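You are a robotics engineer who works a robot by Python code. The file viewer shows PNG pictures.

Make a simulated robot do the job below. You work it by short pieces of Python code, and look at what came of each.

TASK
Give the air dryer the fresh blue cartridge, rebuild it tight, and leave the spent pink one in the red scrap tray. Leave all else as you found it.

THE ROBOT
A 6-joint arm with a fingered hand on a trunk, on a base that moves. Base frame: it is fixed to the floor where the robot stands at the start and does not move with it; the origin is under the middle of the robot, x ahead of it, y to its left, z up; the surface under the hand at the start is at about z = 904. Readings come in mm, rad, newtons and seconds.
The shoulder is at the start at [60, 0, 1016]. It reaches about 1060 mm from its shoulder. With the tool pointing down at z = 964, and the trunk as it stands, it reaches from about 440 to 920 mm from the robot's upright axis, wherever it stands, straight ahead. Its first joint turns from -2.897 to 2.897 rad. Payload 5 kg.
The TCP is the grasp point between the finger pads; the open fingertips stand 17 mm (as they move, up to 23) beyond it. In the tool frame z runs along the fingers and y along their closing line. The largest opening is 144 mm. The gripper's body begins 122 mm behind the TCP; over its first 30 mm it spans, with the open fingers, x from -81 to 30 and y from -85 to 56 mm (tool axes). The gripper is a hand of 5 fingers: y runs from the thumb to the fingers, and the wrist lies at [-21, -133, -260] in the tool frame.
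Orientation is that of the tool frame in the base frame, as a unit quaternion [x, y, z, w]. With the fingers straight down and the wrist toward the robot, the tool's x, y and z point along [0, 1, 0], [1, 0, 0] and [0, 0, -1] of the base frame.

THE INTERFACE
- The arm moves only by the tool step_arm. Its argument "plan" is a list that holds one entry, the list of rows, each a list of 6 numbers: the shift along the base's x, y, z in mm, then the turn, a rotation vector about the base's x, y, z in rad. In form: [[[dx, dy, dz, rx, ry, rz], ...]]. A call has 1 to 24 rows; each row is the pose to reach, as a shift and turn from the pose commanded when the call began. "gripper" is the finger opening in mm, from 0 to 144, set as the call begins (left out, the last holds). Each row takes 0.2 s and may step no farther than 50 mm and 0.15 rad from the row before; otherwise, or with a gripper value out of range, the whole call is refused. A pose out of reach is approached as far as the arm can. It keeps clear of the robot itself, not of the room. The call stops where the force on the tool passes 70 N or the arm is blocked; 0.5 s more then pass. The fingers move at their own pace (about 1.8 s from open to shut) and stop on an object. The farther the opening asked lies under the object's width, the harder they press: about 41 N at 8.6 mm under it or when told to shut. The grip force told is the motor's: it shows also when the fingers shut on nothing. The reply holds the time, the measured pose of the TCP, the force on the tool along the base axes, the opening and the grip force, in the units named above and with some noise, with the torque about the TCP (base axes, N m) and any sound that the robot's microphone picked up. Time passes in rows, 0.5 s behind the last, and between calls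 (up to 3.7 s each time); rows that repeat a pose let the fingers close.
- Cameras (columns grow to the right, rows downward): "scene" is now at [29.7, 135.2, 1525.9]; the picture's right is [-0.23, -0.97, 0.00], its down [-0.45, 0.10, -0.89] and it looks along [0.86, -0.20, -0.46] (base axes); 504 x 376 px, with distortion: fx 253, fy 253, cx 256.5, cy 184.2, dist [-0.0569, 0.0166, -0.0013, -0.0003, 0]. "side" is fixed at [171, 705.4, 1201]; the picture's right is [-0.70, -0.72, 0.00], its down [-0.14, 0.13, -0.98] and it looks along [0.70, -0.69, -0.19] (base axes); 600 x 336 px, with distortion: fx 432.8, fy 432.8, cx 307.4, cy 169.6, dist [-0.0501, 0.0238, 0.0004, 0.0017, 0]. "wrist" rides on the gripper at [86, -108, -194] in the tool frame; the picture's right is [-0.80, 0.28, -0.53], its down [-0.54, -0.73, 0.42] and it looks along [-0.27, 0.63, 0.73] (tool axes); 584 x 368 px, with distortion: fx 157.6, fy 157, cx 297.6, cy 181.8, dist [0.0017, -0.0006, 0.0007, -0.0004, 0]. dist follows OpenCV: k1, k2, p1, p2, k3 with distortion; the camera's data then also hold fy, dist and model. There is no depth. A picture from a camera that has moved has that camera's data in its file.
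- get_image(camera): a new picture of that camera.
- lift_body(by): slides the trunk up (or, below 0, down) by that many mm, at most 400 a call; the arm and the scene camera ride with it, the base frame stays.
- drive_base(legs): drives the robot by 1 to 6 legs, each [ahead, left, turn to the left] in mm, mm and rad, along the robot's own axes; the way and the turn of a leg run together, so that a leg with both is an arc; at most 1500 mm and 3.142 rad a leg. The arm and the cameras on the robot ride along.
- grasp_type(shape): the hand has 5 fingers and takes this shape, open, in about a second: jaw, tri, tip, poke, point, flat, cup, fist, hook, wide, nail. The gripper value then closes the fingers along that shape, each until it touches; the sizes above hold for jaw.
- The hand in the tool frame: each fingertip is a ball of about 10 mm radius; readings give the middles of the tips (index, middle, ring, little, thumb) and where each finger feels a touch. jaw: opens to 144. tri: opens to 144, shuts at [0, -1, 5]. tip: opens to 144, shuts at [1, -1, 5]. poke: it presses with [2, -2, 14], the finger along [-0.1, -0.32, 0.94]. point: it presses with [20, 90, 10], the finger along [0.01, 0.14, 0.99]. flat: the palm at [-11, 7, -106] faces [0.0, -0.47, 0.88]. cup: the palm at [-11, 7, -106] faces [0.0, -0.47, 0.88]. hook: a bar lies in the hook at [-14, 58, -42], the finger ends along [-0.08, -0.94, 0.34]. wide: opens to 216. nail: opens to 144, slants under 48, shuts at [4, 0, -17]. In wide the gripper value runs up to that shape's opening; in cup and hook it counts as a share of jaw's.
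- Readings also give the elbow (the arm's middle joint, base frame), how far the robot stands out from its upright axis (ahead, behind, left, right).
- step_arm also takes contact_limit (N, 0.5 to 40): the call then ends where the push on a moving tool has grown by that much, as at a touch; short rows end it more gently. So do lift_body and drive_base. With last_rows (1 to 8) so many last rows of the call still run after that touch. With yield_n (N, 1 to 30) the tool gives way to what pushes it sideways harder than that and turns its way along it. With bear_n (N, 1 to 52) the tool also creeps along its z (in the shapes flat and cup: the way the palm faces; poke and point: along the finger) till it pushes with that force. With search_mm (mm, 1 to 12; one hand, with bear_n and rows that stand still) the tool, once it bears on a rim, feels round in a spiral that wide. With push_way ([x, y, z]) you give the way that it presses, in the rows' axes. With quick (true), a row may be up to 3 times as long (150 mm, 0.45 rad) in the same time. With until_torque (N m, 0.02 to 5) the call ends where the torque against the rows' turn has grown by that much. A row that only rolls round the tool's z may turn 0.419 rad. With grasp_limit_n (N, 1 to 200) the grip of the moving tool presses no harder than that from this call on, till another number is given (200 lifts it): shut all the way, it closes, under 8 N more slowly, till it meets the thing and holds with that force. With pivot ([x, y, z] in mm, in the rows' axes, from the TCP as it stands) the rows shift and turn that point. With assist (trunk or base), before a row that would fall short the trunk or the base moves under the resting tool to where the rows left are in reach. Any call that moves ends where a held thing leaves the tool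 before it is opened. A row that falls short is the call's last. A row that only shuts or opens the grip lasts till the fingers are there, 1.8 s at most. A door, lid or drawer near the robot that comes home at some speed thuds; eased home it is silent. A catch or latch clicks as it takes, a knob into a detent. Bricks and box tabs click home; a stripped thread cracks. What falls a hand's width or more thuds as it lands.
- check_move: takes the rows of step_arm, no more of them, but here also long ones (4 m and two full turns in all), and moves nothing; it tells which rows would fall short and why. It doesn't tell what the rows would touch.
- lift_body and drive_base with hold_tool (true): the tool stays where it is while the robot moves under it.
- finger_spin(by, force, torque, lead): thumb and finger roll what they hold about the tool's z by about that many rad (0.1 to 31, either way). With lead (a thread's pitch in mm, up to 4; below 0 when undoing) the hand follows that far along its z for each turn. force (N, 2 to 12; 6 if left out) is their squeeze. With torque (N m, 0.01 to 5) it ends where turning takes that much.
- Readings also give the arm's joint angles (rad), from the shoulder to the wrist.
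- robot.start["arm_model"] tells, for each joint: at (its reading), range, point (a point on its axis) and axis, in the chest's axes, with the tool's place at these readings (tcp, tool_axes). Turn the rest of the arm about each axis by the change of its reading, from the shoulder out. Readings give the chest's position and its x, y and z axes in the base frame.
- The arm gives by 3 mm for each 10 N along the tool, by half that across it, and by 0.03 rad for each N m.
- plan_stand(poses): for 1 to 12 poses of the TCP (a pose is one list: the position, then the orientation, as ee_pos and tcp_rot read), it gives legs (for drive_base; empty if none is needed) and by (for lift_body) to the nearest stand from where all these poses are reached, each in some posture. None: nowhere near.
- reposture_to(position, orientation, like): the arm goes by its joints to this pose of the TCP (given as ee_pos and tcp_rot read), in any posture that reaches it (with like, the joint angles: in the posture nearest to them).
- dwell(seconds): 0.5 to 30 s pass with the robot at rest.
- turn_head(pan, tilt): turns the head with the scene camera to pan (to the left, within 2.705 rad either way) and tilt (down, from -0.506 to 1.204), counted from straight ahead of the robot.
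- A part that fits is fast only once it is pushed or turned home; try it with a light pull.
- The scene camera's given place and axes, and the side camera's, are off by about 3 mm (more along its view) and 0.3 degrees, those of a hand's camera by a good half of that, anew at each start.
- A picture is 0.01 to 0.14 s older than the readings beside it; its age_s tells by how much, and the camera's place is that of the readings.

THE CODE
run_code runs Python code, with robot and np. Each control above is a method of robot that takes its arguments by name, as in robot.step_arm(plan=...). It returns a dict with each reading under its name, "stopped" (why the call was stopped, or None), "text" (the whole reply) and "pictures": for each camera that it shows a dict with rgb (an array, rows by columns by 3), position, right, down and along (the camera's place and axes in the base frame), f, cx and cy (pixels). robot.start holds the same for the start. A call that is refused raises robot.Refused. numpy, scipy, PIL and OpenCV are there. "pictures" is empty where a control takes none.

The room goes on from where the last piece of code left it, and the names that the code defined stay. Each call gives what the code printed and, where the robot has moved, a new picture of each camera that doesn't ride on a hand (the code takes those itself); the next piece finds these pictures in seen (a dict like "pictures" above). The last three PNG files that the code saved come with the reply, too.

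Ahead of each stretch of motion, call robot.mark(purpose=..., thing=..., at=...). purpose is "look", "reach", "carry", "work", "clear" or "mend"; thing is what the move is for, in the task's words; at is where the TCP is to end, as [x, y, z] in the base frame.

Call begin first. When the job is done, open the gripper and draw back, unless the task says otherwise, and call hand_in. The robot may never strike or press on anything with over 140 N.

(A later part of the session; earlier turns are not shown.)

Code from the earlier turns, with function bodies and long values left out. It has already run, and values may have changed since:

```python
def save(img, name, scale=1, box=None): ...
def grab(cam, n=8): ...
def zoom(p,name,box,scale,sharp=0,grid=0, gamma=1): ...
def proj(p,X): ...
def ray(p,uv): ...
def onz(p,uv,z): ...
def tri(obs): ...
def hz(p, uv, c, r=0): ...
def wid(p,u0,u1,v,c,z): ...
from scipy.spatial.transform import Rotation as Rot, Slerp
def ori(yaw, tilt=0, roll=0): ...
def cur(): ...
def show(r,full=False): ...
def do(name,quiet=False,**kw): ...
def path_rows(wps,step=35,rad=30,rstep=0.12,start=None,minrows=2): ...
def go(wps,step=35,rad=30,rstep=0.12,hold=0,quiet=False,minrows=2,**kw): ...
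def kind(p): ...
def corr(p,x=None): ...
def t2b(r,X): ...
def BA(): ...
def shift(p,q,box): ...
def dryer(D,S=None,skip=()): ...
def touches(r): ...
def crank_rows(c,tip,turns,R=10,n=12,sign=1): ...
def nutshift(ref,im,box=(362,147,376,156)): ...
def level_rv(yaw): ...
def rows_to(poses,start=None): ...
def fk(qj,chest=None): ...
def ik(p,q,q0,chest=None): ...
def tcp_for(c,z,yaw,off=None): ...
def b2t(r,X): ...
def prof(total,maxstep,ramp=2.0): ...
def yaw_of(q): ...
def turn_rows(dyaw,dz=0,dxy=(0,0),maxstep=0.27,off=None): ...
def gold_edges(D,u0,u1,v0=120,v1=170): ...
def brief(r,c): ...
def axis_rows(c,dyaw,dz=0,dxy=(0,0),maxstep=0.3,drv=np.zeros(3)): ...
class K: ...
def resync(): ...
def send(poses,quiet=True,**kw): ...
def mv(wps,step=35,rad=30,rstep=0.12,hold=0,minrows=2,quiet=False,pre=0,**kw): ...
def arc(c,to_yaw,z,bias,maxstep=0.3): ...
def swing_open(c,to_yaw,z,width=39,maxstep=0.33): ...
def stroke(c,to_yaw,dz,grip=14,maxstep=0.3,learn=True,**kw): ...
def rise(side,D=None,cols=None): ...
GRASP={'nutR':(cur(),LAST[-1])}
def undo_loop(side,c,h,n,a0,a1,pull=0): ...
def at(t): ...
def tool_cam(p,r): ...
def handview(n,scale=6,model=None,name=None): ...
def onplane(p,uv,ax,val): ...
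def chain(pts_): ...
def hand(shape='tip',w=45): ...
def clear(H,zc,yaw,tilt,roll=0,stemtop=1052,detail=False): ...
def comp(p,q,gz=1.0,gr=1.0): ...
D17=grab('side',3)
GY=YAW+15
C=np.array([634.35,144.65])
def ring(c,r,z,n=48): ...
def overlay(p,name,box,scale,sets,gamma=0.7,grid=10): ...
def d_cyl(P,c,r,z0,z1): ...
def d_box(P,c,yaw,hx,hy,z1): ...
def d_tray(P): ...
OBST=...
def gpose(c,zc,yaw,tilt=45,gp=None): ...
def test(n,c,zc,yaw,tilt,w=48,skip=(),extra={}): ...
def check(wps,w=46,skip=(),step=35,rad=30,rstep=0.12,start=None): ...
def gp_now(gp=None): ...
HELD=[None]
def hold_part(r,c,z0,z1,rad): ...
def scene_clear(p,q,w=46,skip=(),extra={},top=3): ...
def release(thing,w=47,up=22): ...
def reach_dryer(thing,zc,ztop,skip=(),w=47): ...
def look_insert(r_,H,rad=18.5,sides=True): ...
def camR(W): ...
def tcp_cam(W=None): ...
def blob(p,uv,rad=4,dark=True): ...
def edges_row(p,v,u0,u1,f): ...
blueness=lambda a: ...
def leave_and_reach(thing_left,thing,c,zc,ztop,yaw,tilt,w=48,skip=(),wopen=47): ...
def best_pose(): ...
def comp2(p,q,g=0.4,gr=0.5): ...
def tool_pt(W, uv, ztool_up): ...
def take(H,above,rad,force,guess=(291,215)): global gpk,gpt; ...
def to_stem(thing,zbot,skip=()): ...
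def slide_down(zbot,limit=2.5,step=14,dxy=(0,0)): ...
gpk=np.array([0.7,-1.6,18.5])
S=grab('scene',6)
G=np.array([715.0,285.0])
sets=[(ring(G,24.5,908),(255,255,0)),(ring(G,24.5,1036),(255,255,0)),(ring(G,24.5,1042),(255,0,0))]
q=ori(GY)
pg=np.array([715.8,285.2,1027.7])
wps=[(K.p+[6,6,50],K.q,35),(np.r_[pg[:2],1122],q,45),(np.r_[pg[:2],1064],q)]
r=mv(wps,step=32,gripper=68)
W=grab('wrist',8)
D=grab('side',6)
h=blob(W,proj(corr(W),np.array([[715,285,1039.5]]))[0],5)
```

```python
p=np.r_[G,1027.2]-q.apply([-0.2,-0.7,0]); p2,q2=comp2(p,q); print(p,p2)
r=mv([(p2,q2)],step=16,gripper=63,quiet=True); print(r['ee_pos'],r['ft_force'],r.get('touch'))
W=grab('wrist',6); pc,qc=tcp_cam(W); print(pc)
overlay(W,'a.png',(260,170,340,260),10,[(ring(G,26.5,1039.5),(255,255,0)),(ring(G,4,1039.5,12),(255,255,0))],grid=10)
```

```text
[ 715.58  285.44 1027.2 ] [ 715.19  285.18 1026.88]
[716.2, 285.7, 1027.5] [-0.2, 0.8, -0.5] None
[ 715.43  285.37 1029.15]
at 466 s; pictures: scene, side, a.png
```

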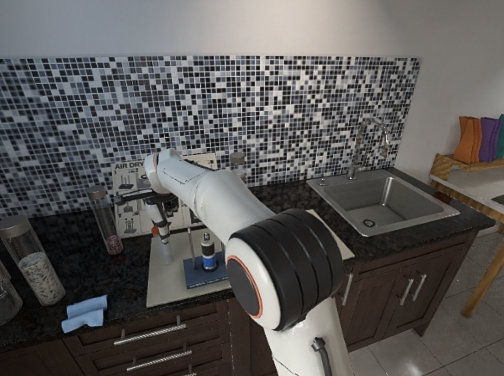

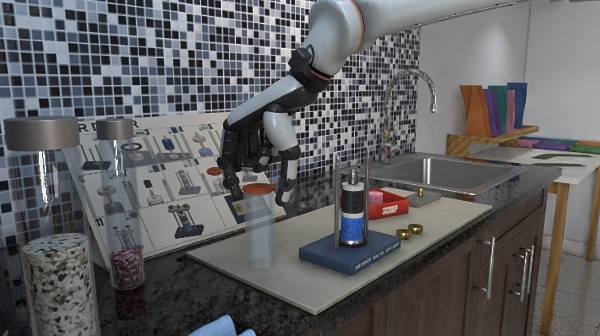

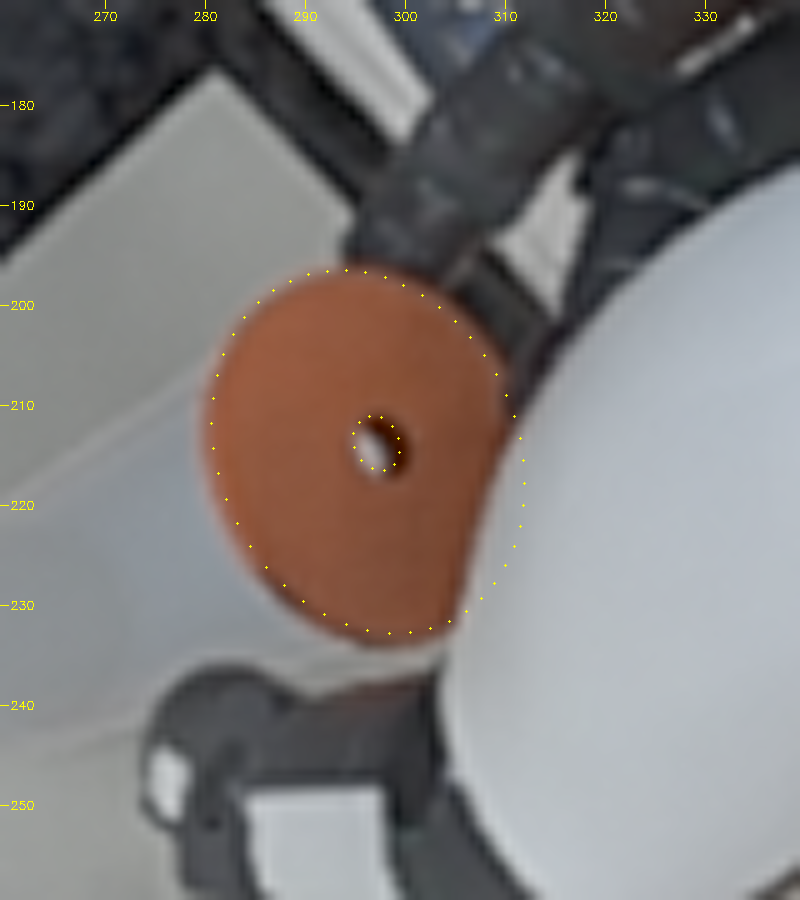

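```python
r=send([(K.p,K.q)],gripper=0,grasp_limit_n=11); print(r['width'],r['finger_force'],r.get('touch'),r['ft_force'],r['ee_pos'])
W=grab('wrist',8); D=grab('side',6); S=grab('scene',6); Wg,Dg,Sg=W,D,S
pc,qc=tcp_cam(W); print(pc)
overlay(W,'a.png',(260,170,340,260),10,[(ring(G,26.5,1039.5),(255,255,0)),(ring(G,4,1039.5,12),(255,255,0))],grid=10)
sets=[(ring(G,24.5,908),(255,255,0)),(ring(G,26.5,1039.5),(255,0,0))]
overlay(D,'b.png',(220,170,300,280),9,sets,grid=10)
```

```text
45.7 10.9 [[0.6, 24.8, 5.7], None, None, None, [-0.3, -25.4, 4.3]] [0.1, -0.7, -0.7] [716.0, 285.6, 1027.4]
[ 715.27  285.33 1029.13]
at 467 s; pictures: scene, side, a.png, b.png
```

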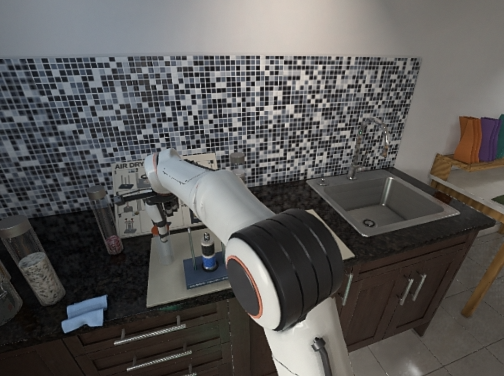

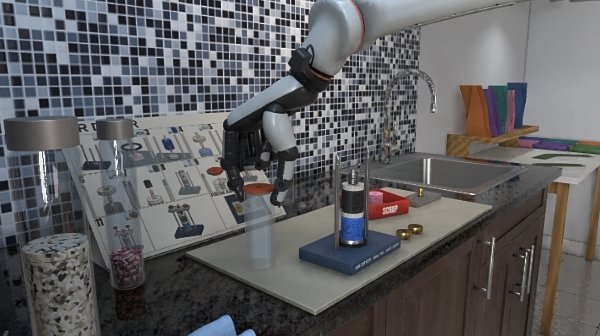

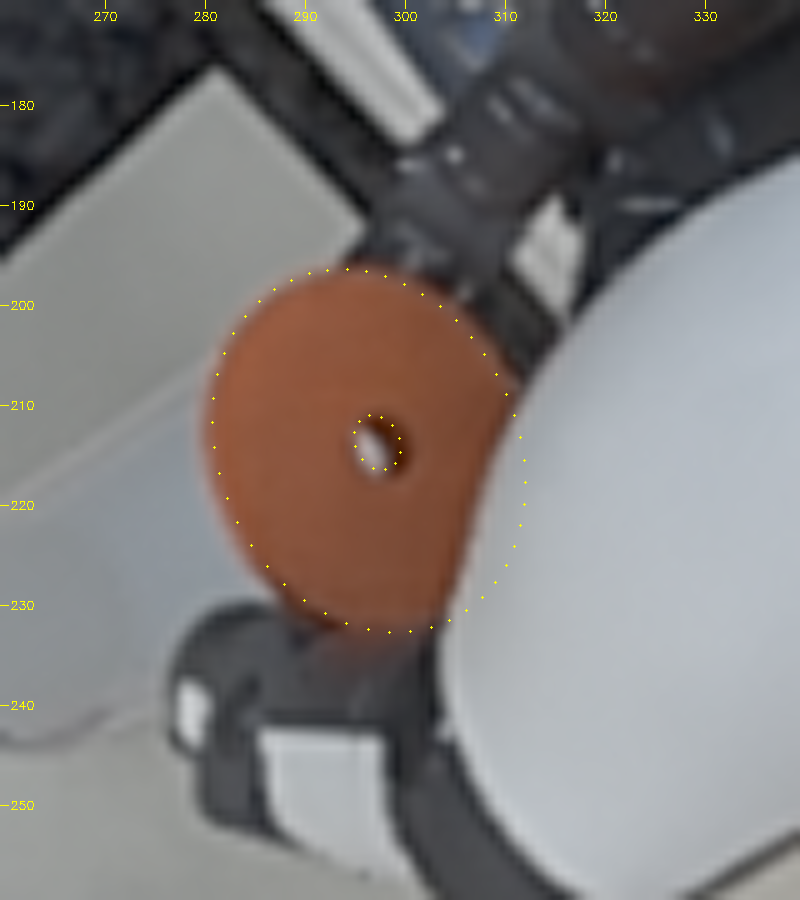

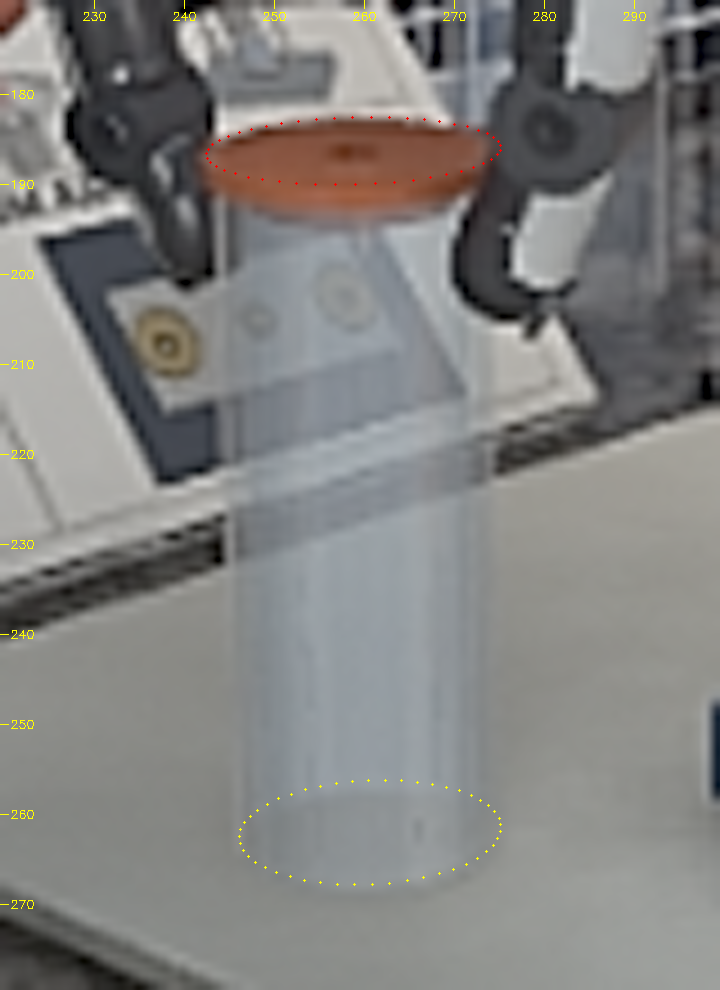

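```python
gpk=np.array([0,-0.6,120.3]); gpt=np.array([0,-0.6,-11.3])
t=t2b(r,gpt); hold_part(r,t[:2],907.5,1039,25.5)
OBST.pop('glass',None)
p=np.r_[C,1046]-q.apply(gpk); print(p)
wps=[(K.p+[0,0,90],q,60),(np.r_[700,215,1222],q,60),(np.r_[p[:2],1226],q,30),(p,q)]
print(check(wps,w=46,skip=('mat',),step=30)); print(check(wps,w=46,skip=('mat','stem'),step=30))
rows=path_rows(wps,30,30,0.12,start=(K.p,K.q)); print((K.p+rows[:,:3]).round(0))
```

```text
[ 634.91  144.87 1166.3 ]
rows 15 worst [((14.4, 'stem', 'part'), 13), ((14.4, 'stem', 'part'), 14), ((15.6, 'rodL', 'part'), 11)] min q6 0.859402406785987 min q4 1.0184233352366843 max dq 0.11995363059237651
14.4
rows 15 worst [((15.6, 'rodL', 'part'), 11), ((16.0, 'rodR', 'part'), 12), ((16.0, 'rodR', 'part'), 13)] min q6 0.859402406785987 min q4 1.0184233352366843 max dq 0.11995363059237651
15.6
[[ 715.  285. 1033.]
 [ 715.  285. 1050.]
 [ 715.  284. 1078.]
 [ 714.  279. 1106.]
 [ 712.  270. 1133.]
 [ 709.  257. 1158.]
 [ 706.  242. 1181.]
 [ 700.  225. 1203.]
 [ 687.  204. 1218.]
 [ 670.  183. 1224.]
 [ 651.  162. 1225.]
 [ 636.  146. 1209.]
 [ 635.  145. 1185.]
 [ 635.  145. 1171.]
 [ 635.  145. 1166.]]
at 467 s; pictures: none, as the robot has not moved
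```

```python
robot.mark(purpose="carry",thing="glass with gasket",at=[float(p[0]),float(p[1]),1051.0])
r=mv(wps,step=28)
print(r.get('touch'),r['width'],gp_now(gpk))
def look_glass(r_):
    D=grab('side',6); W=grab('wrist',8); S=grab('scene',6)
    pb,qb=best_pose(); b=pb+qb.apply(gpk); t=pb+qb.apply(gpt); print('bottom',b,'top',t,'C',C)
    sets=[(ring(b[:2],24.5,b[2]),(255,255,0)),(ring(t[:2],26.5,t[2]),(255,255,0)),(ring(t[:2],4,t[2],12),(255,255,0)),(ring(C,3,1060.5,12),(255,0,0)),(ring(C,18.5,1035.5,24),(255,0,0))]
    overlay(D,'a.png',(322,85,388,250),7,sets,grid=10)
    overlay(S,'b.png',(180,180,230,275),12,sets,grid=5)
    overlay(W,'c.png',(235,180,325,260),11,sets,grid=10)
    return D,W,S
D,W,S=look_glass(r)
```

```text
t: 470.8 | ee_pos: [635.1, 144.1, 1166.0] | tcp_rot: [0.568, 0.823, -0.001, -0.002] | ft_force: [-0.2, 0.6, -1.1] | ft_torque: [0.0, -0.02, 0.02] | width: 45.7 | finger_force: 10.9 | fingertips: [[0.7, 31.3, 5.1], [-11.8, -3.3, -82.9], [-35.7, -6.1, -93.0], [-53.1, -8.3, -100.0], [-0.6, -33.3, 3.9]] | touch: [[1.0, 23.9, 4.9], -, -, -, [-1.2, -25.3, 4.4]] | joint angles: [-0.164, 0.047, 0.0, 1.471, -0.178, 1.166, -0.555] | joints allow a turn about the tool's z of: [1.92, -1.396]
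   err [ 0.19 -0.77 -0.3 ] [ 0.04  0.25 -0.32]
[[1.0, 23.9, 4.9], None, None, None, [-1.2, -25.3, 4.4]] 45.7 [ 634.01  143.96 1045.7 ]
bottom [ 634.28  143.74 1046.07] top [ 634.59  143.78 1177.67] C [634.35 144.65]
at 471 s; pictures: scene, side, a.png, b.png, c.png
```

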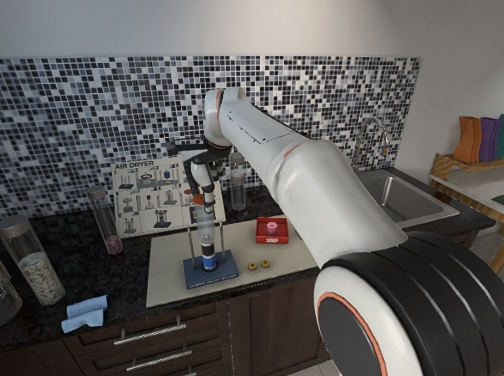

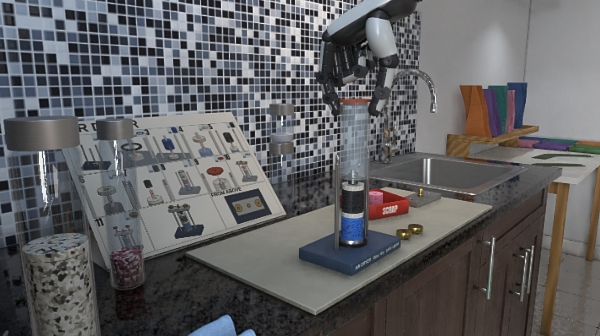

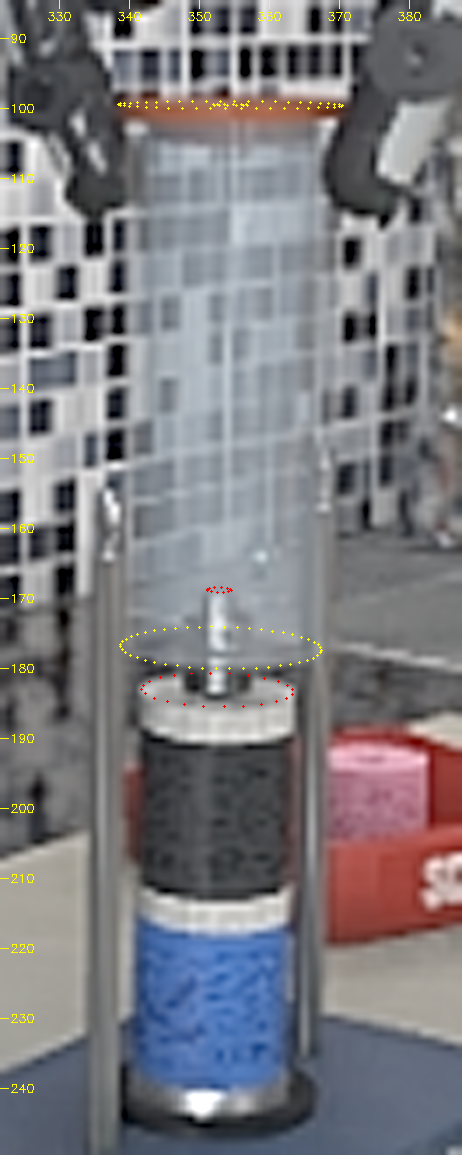

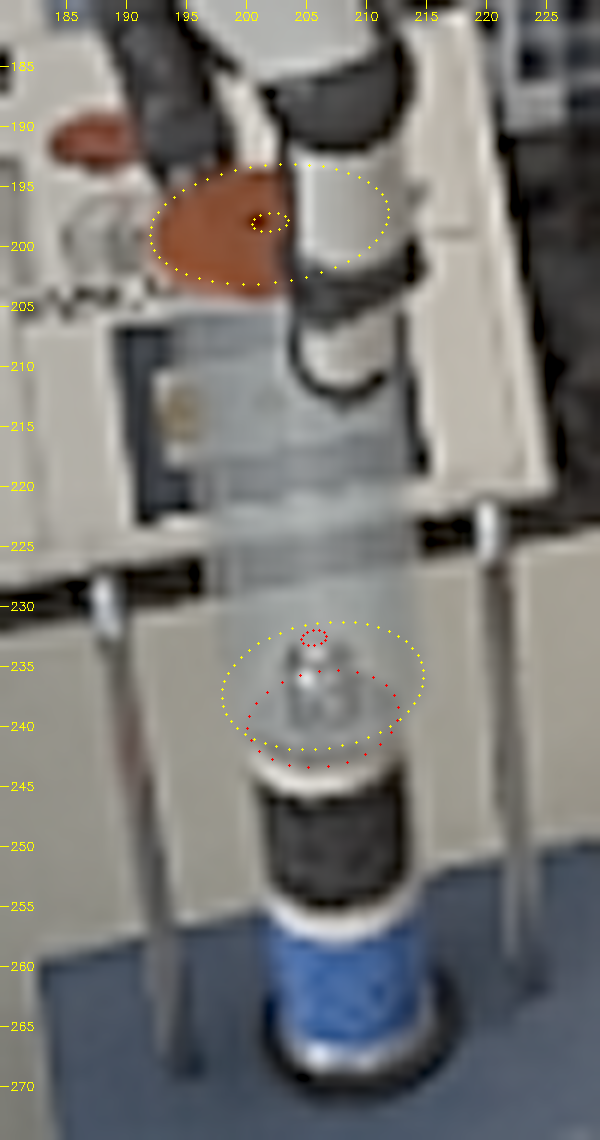

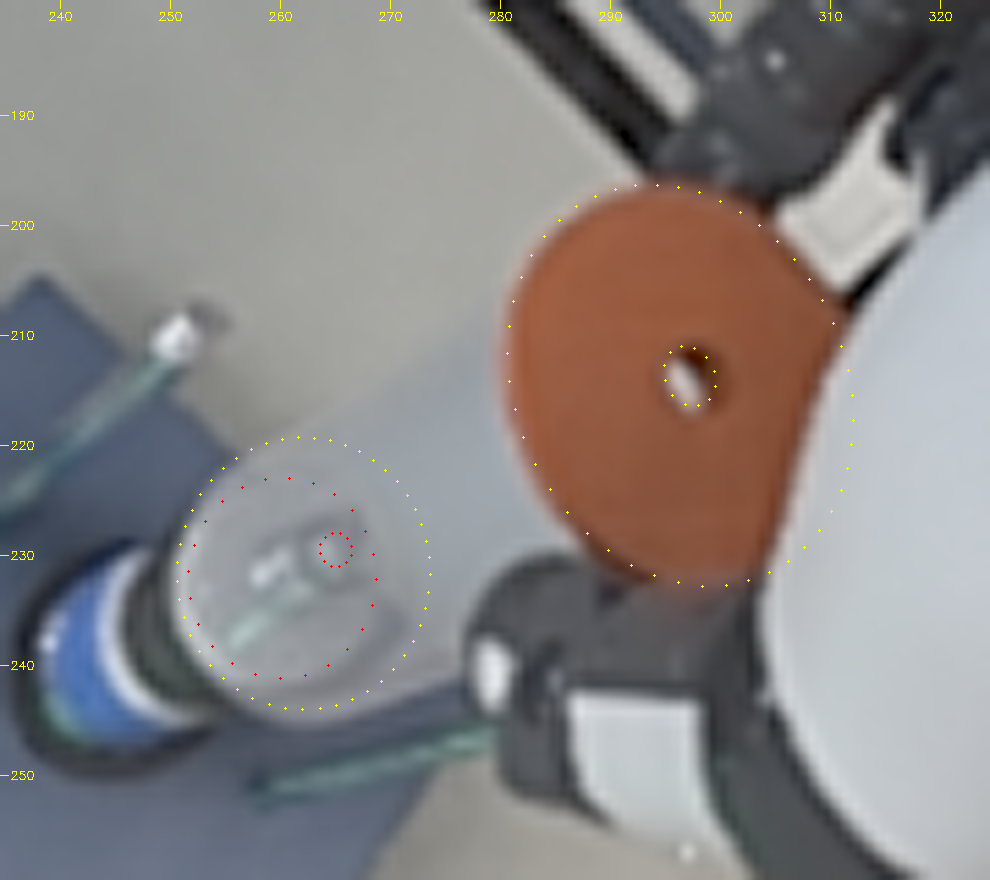

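```python
dz=K.p[2]-1066
r=send([(K.p+[0,0.7*min(1,z/6),-z],K.q) for z in np.linspace(5,dz,12)],contact_limit=3.0); print(r['stopped'],r['ft_force'],r['ee_pos'],r['width'],r.get('touch'),r['t'])
def look_glass2(r_):
    D=grab('side',6); W=grab('wrist',8); S=grab('scene',6)
    pb,qb=best_pose(); b=pb+qb.apply(gpk); t=pb+qb.apply(gpt); print('bottom',b,'top',t,'C',C)
    sets=[(ring(b[:2],24.5,b[2]),(255,255,0)),(ring(t[:2],26.5,t[2]),(255,255,0)),(ring(t[:2],4,t[2],12),(255,255,0)),(ring(C,3,1060.5,12),(255,0,0)),(ring(C,24.5,931,24),(255,0,0))]
    overlay(D,'a.png',(322,145,388,255),10,sets,grid=10)
    overlay(S,'b.png',(185,215,230,278),16,sets,grid=5)
    overlay(W,'c.png',(235,180,325,260),11,sets,grid=10)
    return D,W,S
D,W,S=look_glass2(r)
```

```text
None [0.7, -0.2, -1.1] [636.3, 144.6, 1065.3] 45.5 [[1.5, 23.2, 4.8], None, None, None, [0.2, -24.1, 3.0]] 475.3
bottom [635.03 144.35 945.18] top [ 635.51  144.74 1076.78] C [634.35 144.65]
at 475 s; pictures: scene, side, a.png, b.png, c.png
```

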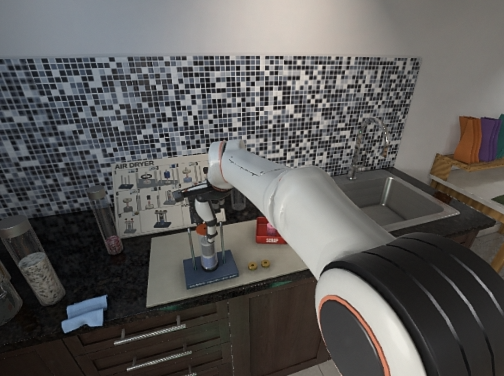

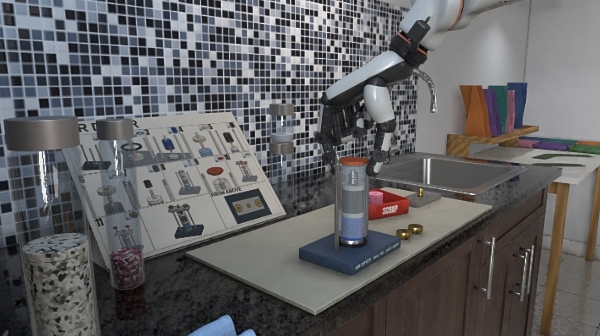

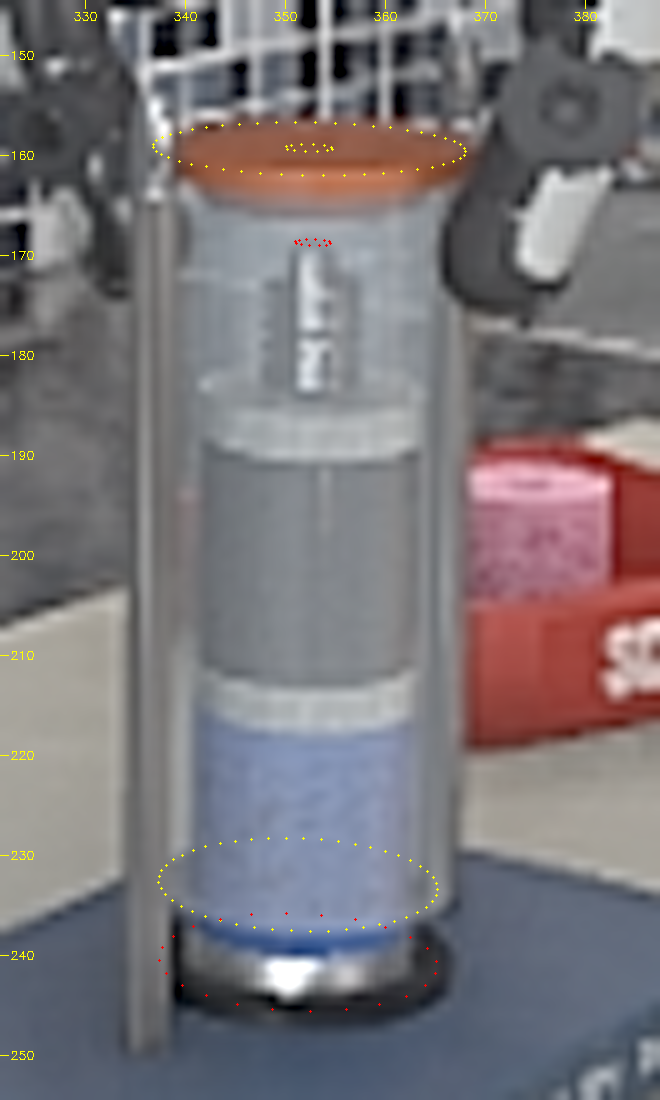

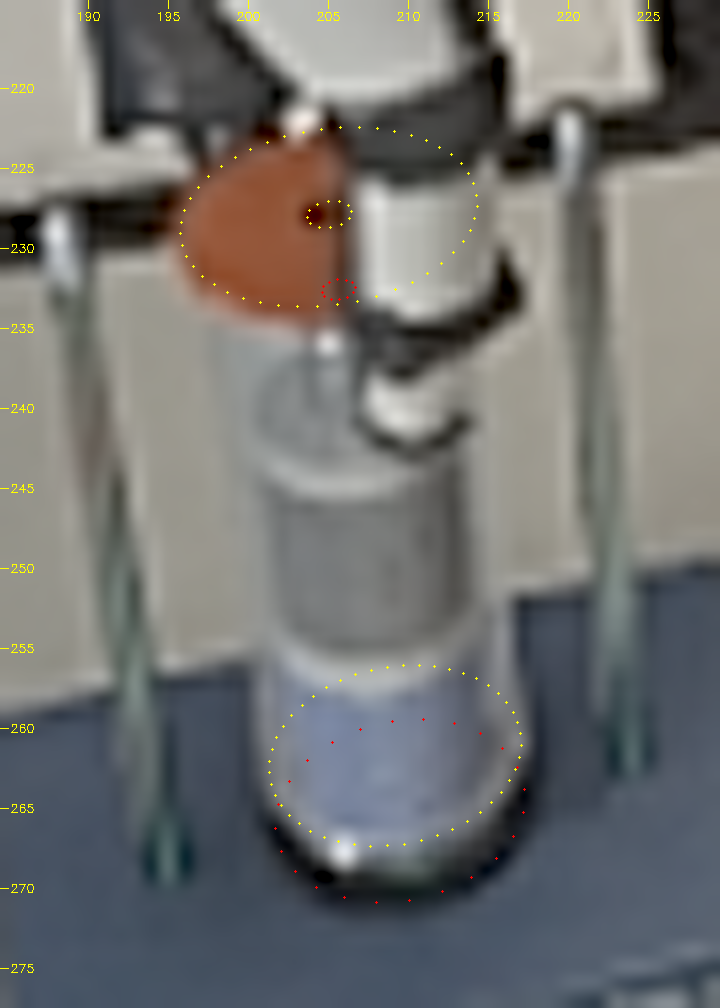

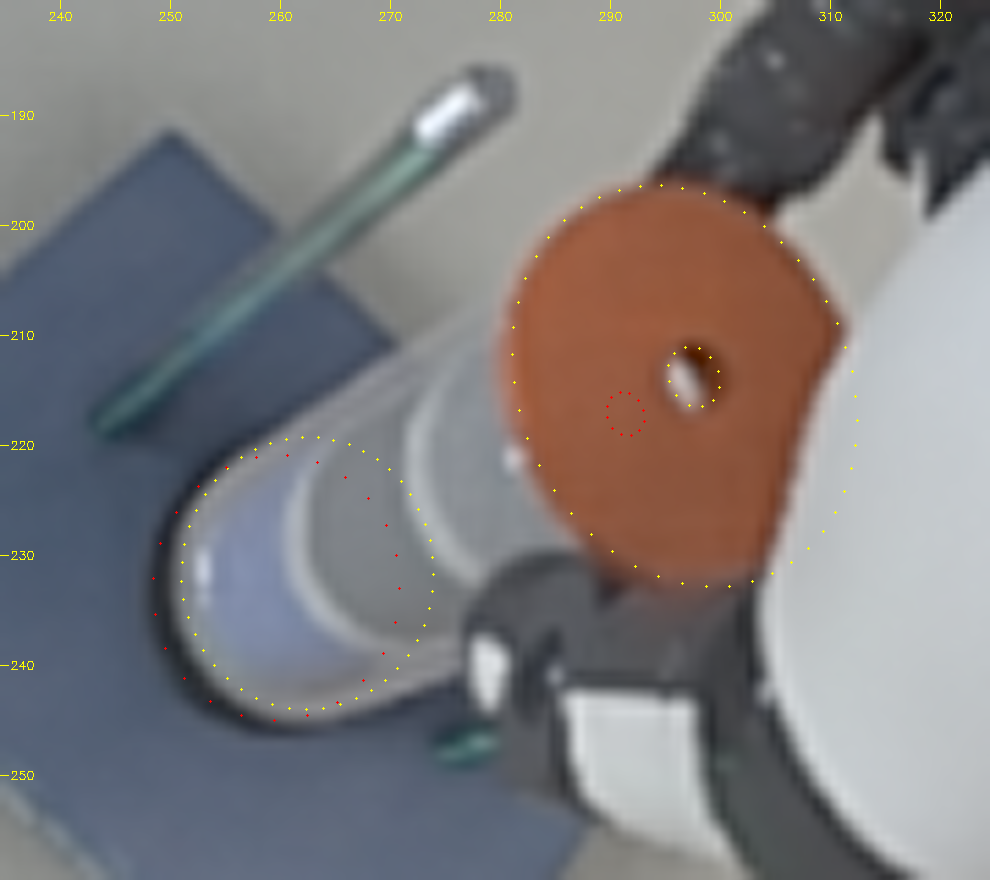

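```python
r=send([(K.p+[-0.6*min(1,z/4),0,-z],K.q) for z in np.linspace(2.5,19,8)],contact_limit=3.0); print(r['stopped'],r['ft_force'],r['ee_pos'],r['width'],r.get('touch'),r['t'],r.get('sound'))
D,W,S=look_glass2(r)
```

```text
stopped in row 8: the force on the tool changed by as much as was asked; the commanded pose now lies on the row's line, as far along as the tool got [0.4, -0.1, -0.1] [633.4, 146.4, 1052.8] 46.2 [[0.5, 23.7, 5.3], None, None, None, [0.3, -24.2, 4.4]] 477.4 None
bottom [633.25 145.93 932.04] top [ 633.48  146.04 1063.64] C [634.35 144.65]
at 477 s; pictures: scene, side, a.png, b.png, c.png
```

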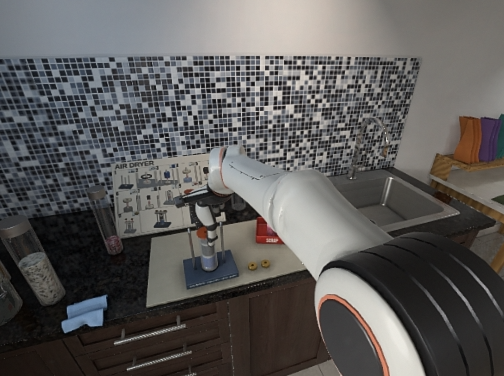

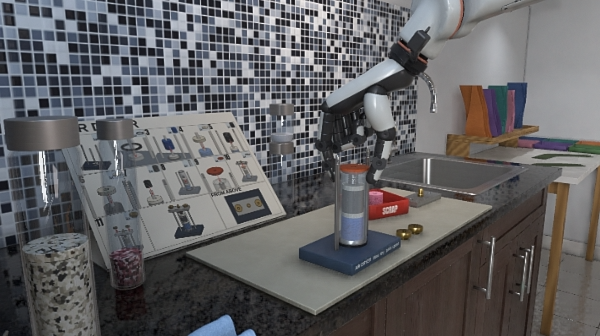

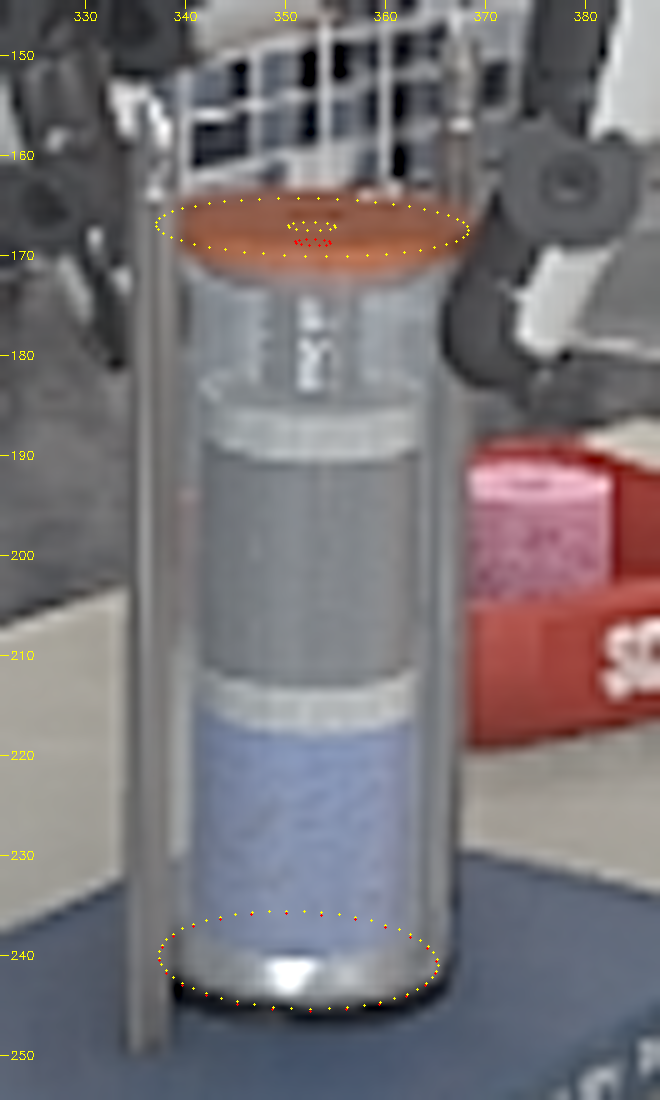

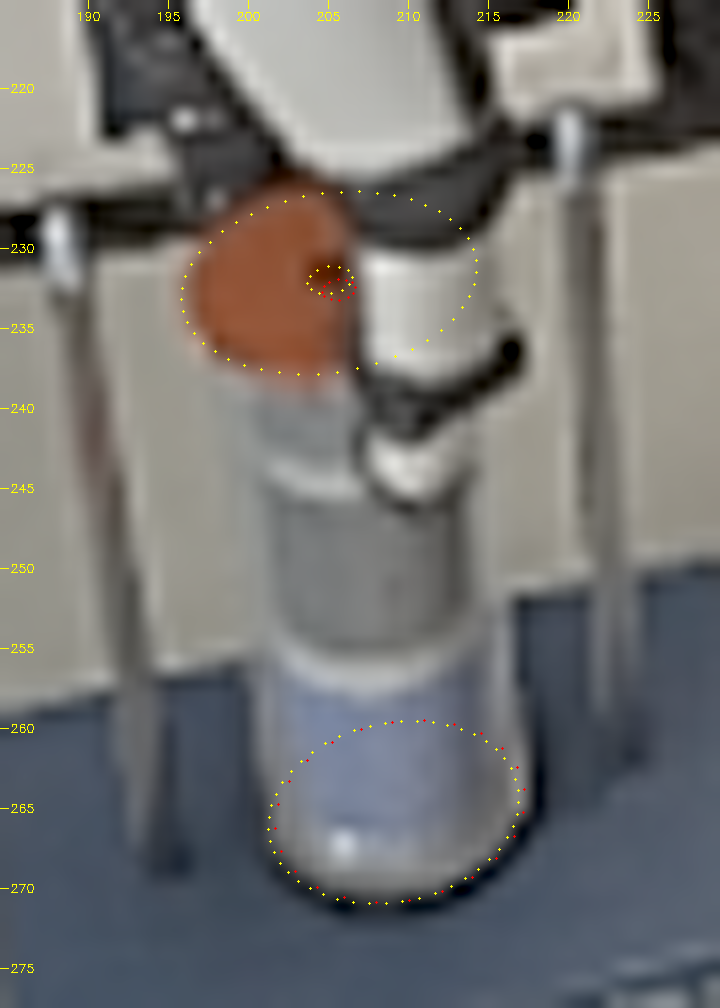

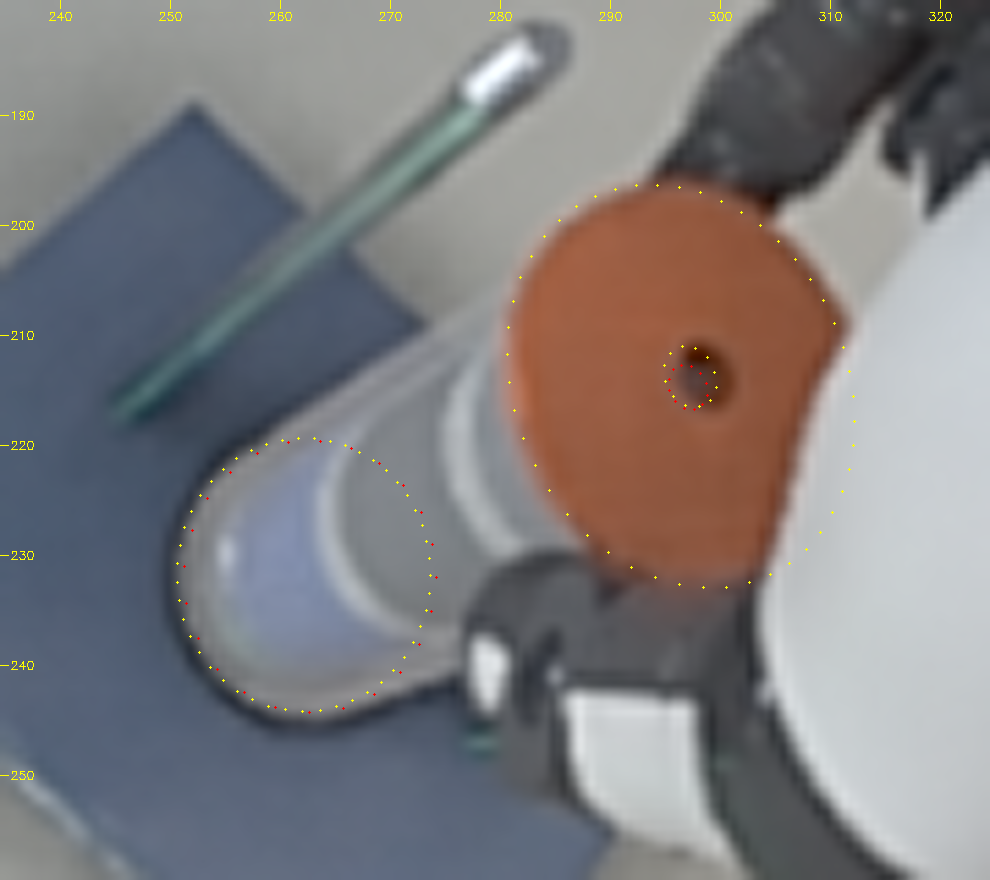

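```python
from PIL import Image
def side_by(ps,name,box,scale,gamma=1.0):
    ims=[]
    for i,p_ in enumerate(ps):
        zoom(p_,'tmp.png',box,scale,grid=5,gamma=gamma); ims.append(Image.open('tmp.png').copy())
    o=Image.new('RGB',(sum(i.width for i in ims)+4*len(ims),ims[0].height))
    x=0
    for i in ims: o.paste(i,(x,0)); x+=i.width+4
    o.save(name)
side_by([D17,D],'a.png',(334,155,374,195),14)
side_by([D17,D],'b.png',(334,222,374,252),14)
def red_prof(p_,c0=346,c1=360,r0=158,r1=178):
    a=p_['f32'][r0:r1,c0:c1].mean(1); return (a[:,0]-a[:,2]).round(0)
print(red_prof(D17)); print(red_prof(D))
```

```text
[-10.  -8.  -7.  -5.  -1.  12.  30.  42.  47.  50.  60.  78.  86.  70.  40.  16.   1.  -8. -11. -12.]
[-10.  -8.  -6.  -5.   2.  21.  46.  63.  69.  71.  78.  90.  95.  78.  45.  17.   2.  -7. -11. -12.]
at 477 s; pictures: a.png, tmp.png, b.png
```

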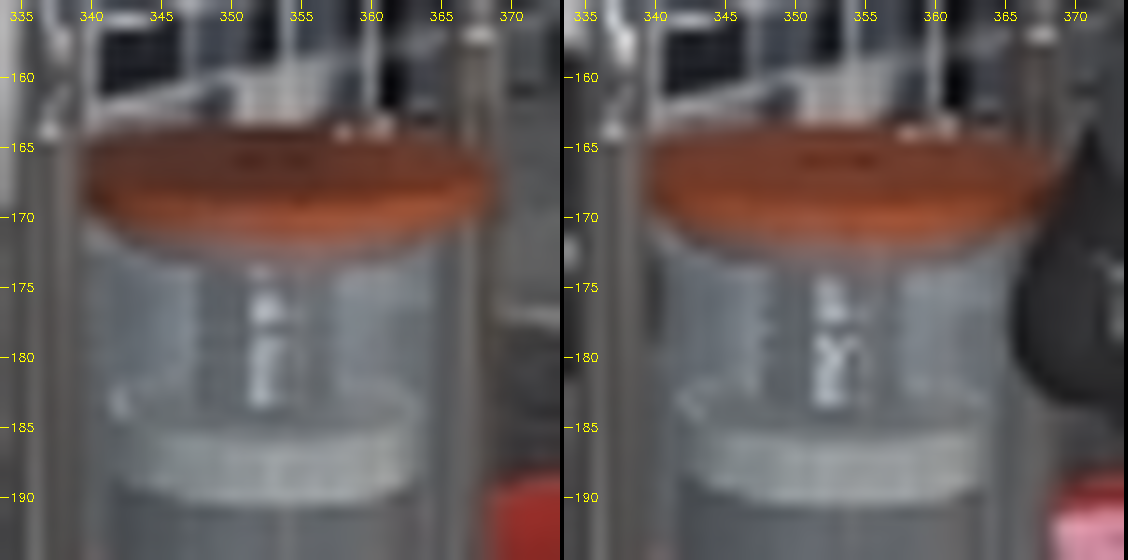

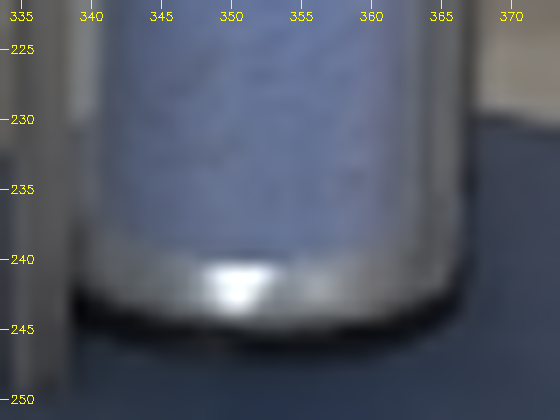

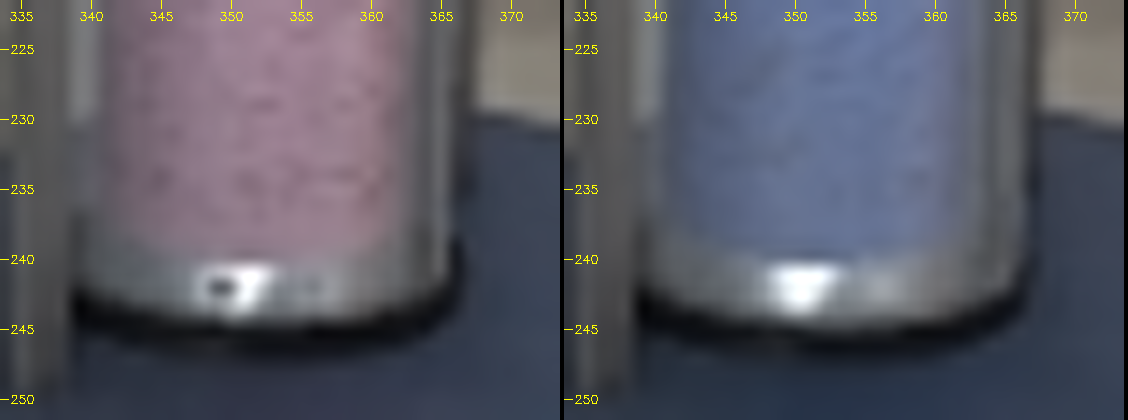

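```python
HELD[0]=None
def cyl_obst(c,rad,z0,z1):
    def f(P):
        dr=np.hypot(P[:,0]-c[0],P[:,1]-c[1])-rad; dz=np.maximum(z0-P[:,2],P[:,2]-z1)
        return np.hypot(np.maximum(dr,0),np.maximum(dz,0))+np.minimum(np.maximum(dr,dz),0)
    return f
OBST['glassD']=cyl_obst(C,26.5,930,1066)
pp=np.array([739.6,-256.4,941.3]); qp=ori(6.1)
print(check([(K.p+[0,0,36],K.q)],w=66,step=14))
st=(K.p+[0,0,36],K.q)
wps=[(np.r_[K.p[:2],1128],K.q,25),(np.r_[670,30,1128],ori(15),60),(np.r_[pp[:2],1030],qp,50),(np.r_[pp[:2],968],qp)]
for w in [66,30]: print(check(wps,w=w,step=38,start=st))
```

```text
rows 5 worst [((5.8, 'glassD', 'index'), 0), ((5.8, 'glassD', 'index'), 1), ((7.0, 'glassD', 'index'), 2)] min q6 0.8420688130476929 min q4 1.6734723731832875 max dq 0.03667881077856261
5.8
rows 17 worst [((18.0, 'glassD', 'index'), 0), ((29.8, 'plate', 'index'), 16), ((33.0, 'plate', 'index'), 15)] min q6 0.9413232934191295 min q4 1.227609415382619 max dq 0.0659980352959395
18.0
rows 17 worst [((11.9, 'glassD', 'index'), 0), ((15.4, 'plate', 'index'), 16), ((19.6, 'plate', 'index'), 15)] min q6 0.9413232934191295 min q4 1.227609415382619 max dq 0.0659980352959395
11.9
at 477 s; pictures: none, as the robot has not moved
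```

```python
robot.mark(purpose="clear",thing="glass with gasket",at=(K.p+[0,0,36]).tolist())
r=mv([(K.p+[0,0,36],K.q)],pre=2,step=16,gripper=68,quiet=True); print(r['ft_force'],r['width'],r.get('touch'))
robot.mark(purpose="reach",thing="top plate",at=pp.tolist())
r=mv(wps,step=38,gripper=26)
W=grab('wrist',8); D=grab('side',6); S=grab('scene',6)
PL=np.array([740.,-255.])
overlay(W,'a.png',(220,150,350,290),7,[(ring(PL,5.2,942.5,12),(255,255,0)),(ring(PL,5.2,922,12),(255,0,0))],grid=10)
side_by([D17,D],'b.png',(330,145,380,255),8)
```

```text
[1.0, 0.0, 0.0] 67.3 None
t: 484.3 | ee_pos: [741.8, -258.4, 968.5] | tcp_rot: [0.667, 0.745, 0.001, 0.001] | ft_force: [0.2, 0.1, -0.6] | ft_torque: [0.02, -0.01, -0.04] | width: 25.4 | finger_force: 0.0 | fingertips: [[0.1, 22.0, 6.2], [-11.6, -5.3, -67.3], [-36.1, -10.1, -77.8], [-51.8, -11.8, -88.2], [0.5, -24.8, 3.8]] | joint angles: [0.492, 0.543, 0.0, 1.295, 0.243, 0.944, -1.105] | joints allow a turn about the tool's z of: [2.094, -0.873]
   err [ 2.2 -2.   0.5] [ 0.01 -0.16  0.22]
at 484 s; pictures: scene, side, a.png, tmp.png, b.png
```

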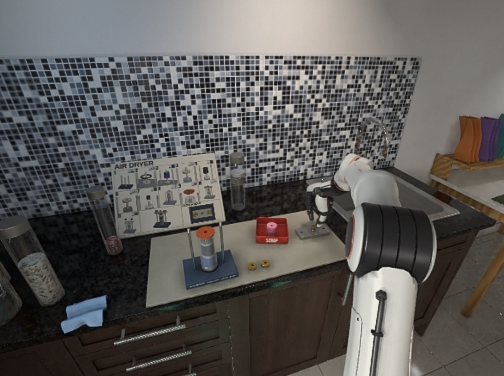

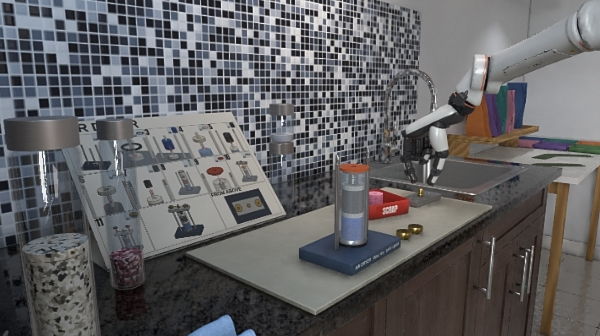

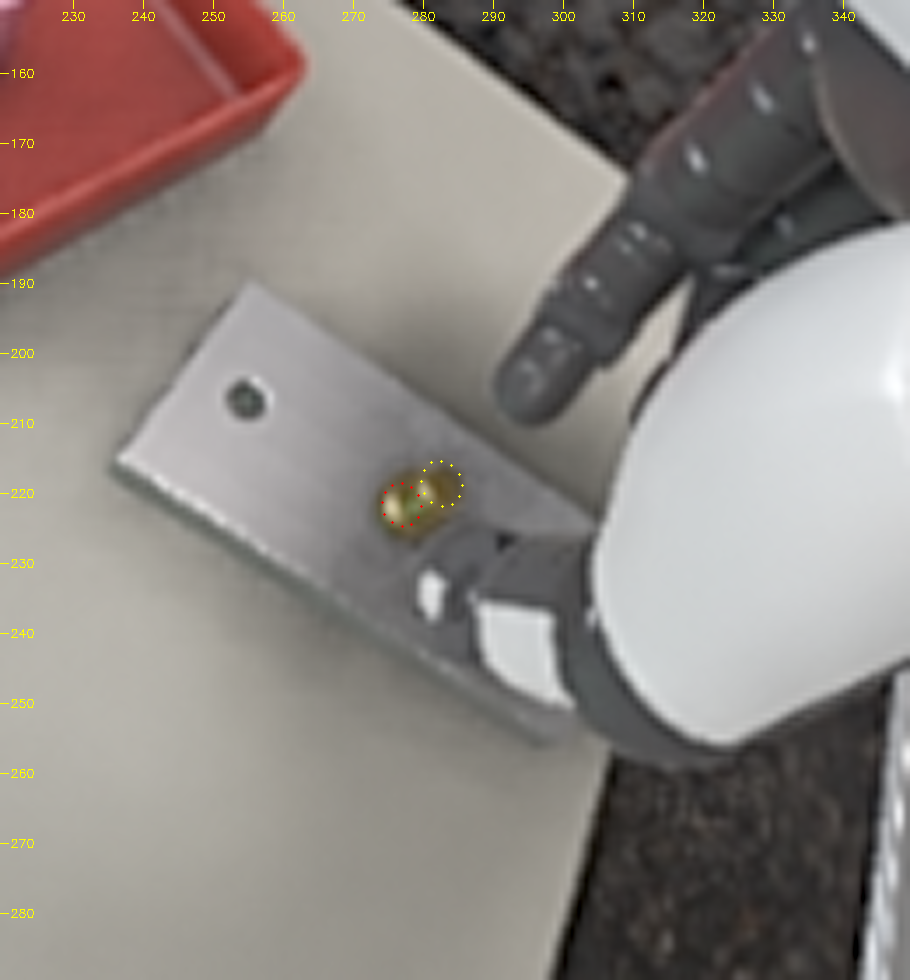

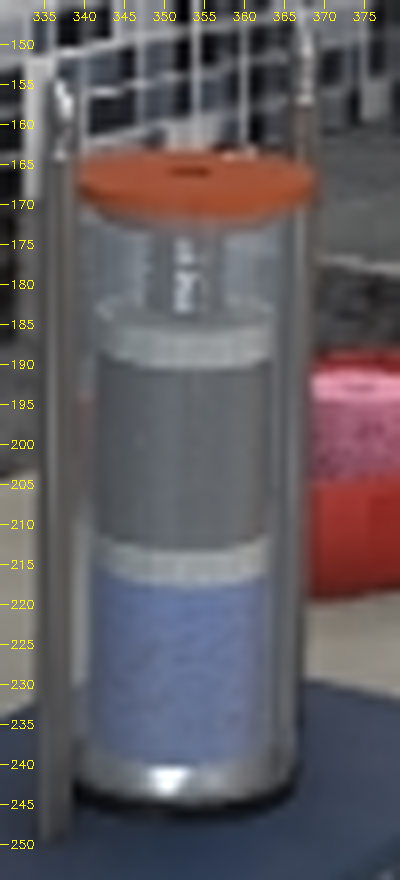

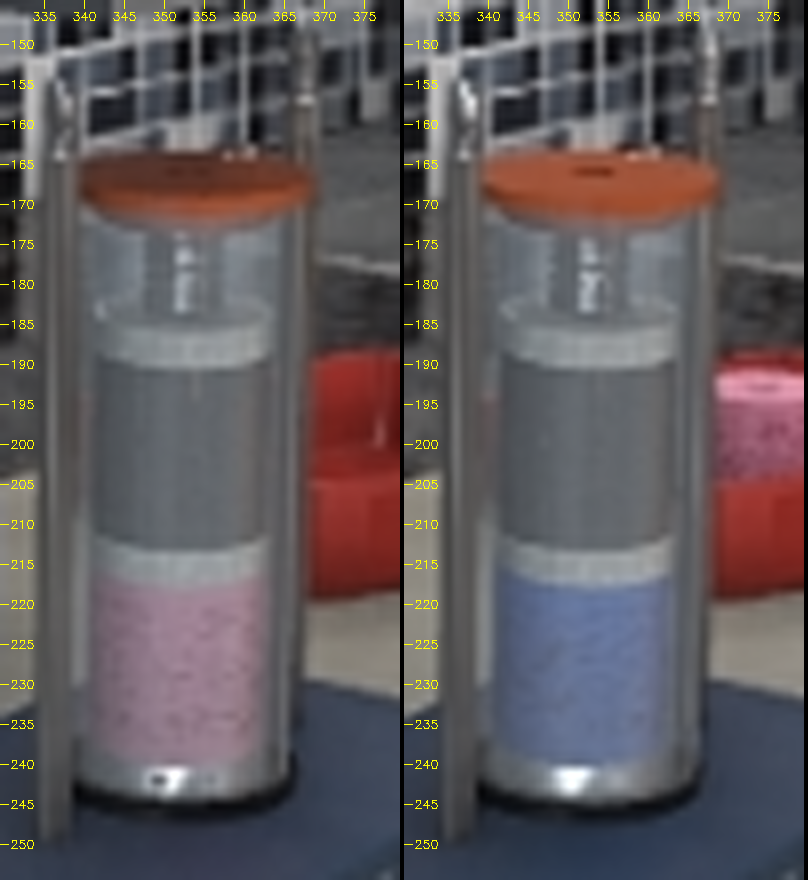

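```python
zt=921.7
h=blob(W,(254.7,206.6),4); Hh=onz(corr(W),h,zt); print('hole',h,Hh)
c1=onz(corr(W),(255.3,189.6),zt); c2=onz(corr(W),(236.1,215.0),zt); c3=onz(corr(W),(297.5,256),zt); print(c1,c2,c3,np.linalg.norm(c1-c2),np.linalg.norm(c3-c2))
e1=onz(corr(W),(300,221.3),zt); e2=onz(corr(W),(275,241.5),zt)
print(np.degrees(np.arctan2(*( (c1-e1)[:2][::-1])))-90,np.degrees(np.arctan2(*( (c2-e2)[:2][::-1])))-90)
def plate_pts(c,yaw,z,q=None):
    R=Rot.from_euler('z',yaw,degrees=True); L=[]
    for t in np.linspace(-1,1,25): L+= [[27,62*t,0],[-27,62*t,0]]
    for t in np.linspace(-1,1,11): L+= [[27*t,62,0],[27*t,-62,0]]
    for s in (1,-1):
        for a in np.linspace(0,2*np.pi,12,endpoint=False): L.append([4.7*np.cos(a),46*s+4.7*np.sin(a),0])
    return R.apply(L)+np.r_[c,z]
PLn=Hh[:2]-46*np.array([-np.sin(np.radians(6.1)),np.cos(np.radians(6.1))]); print(PLn)
overlay(W,'a.png',(228,180,312,264),12,[(plate_pts(PLn,6.1,zt),(255,0,0)),(ring(PLn,5.2,942.5,12),(255,255,0))],grid=10)
```

```text
hole [254.63 206.84] [ 738.01 -210.13  921.7 ]
[ 764.2  -193.76  921.7 ] [ 710.23 -194.92  921.7 ] [ 712.46 -314.74  921.7 ] 53.98268785035926 119.83746255122153
1.9421463570154032 0.5180738690652333
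[ 742.9  -255.87]
at 484 s; pictures: a.png
```

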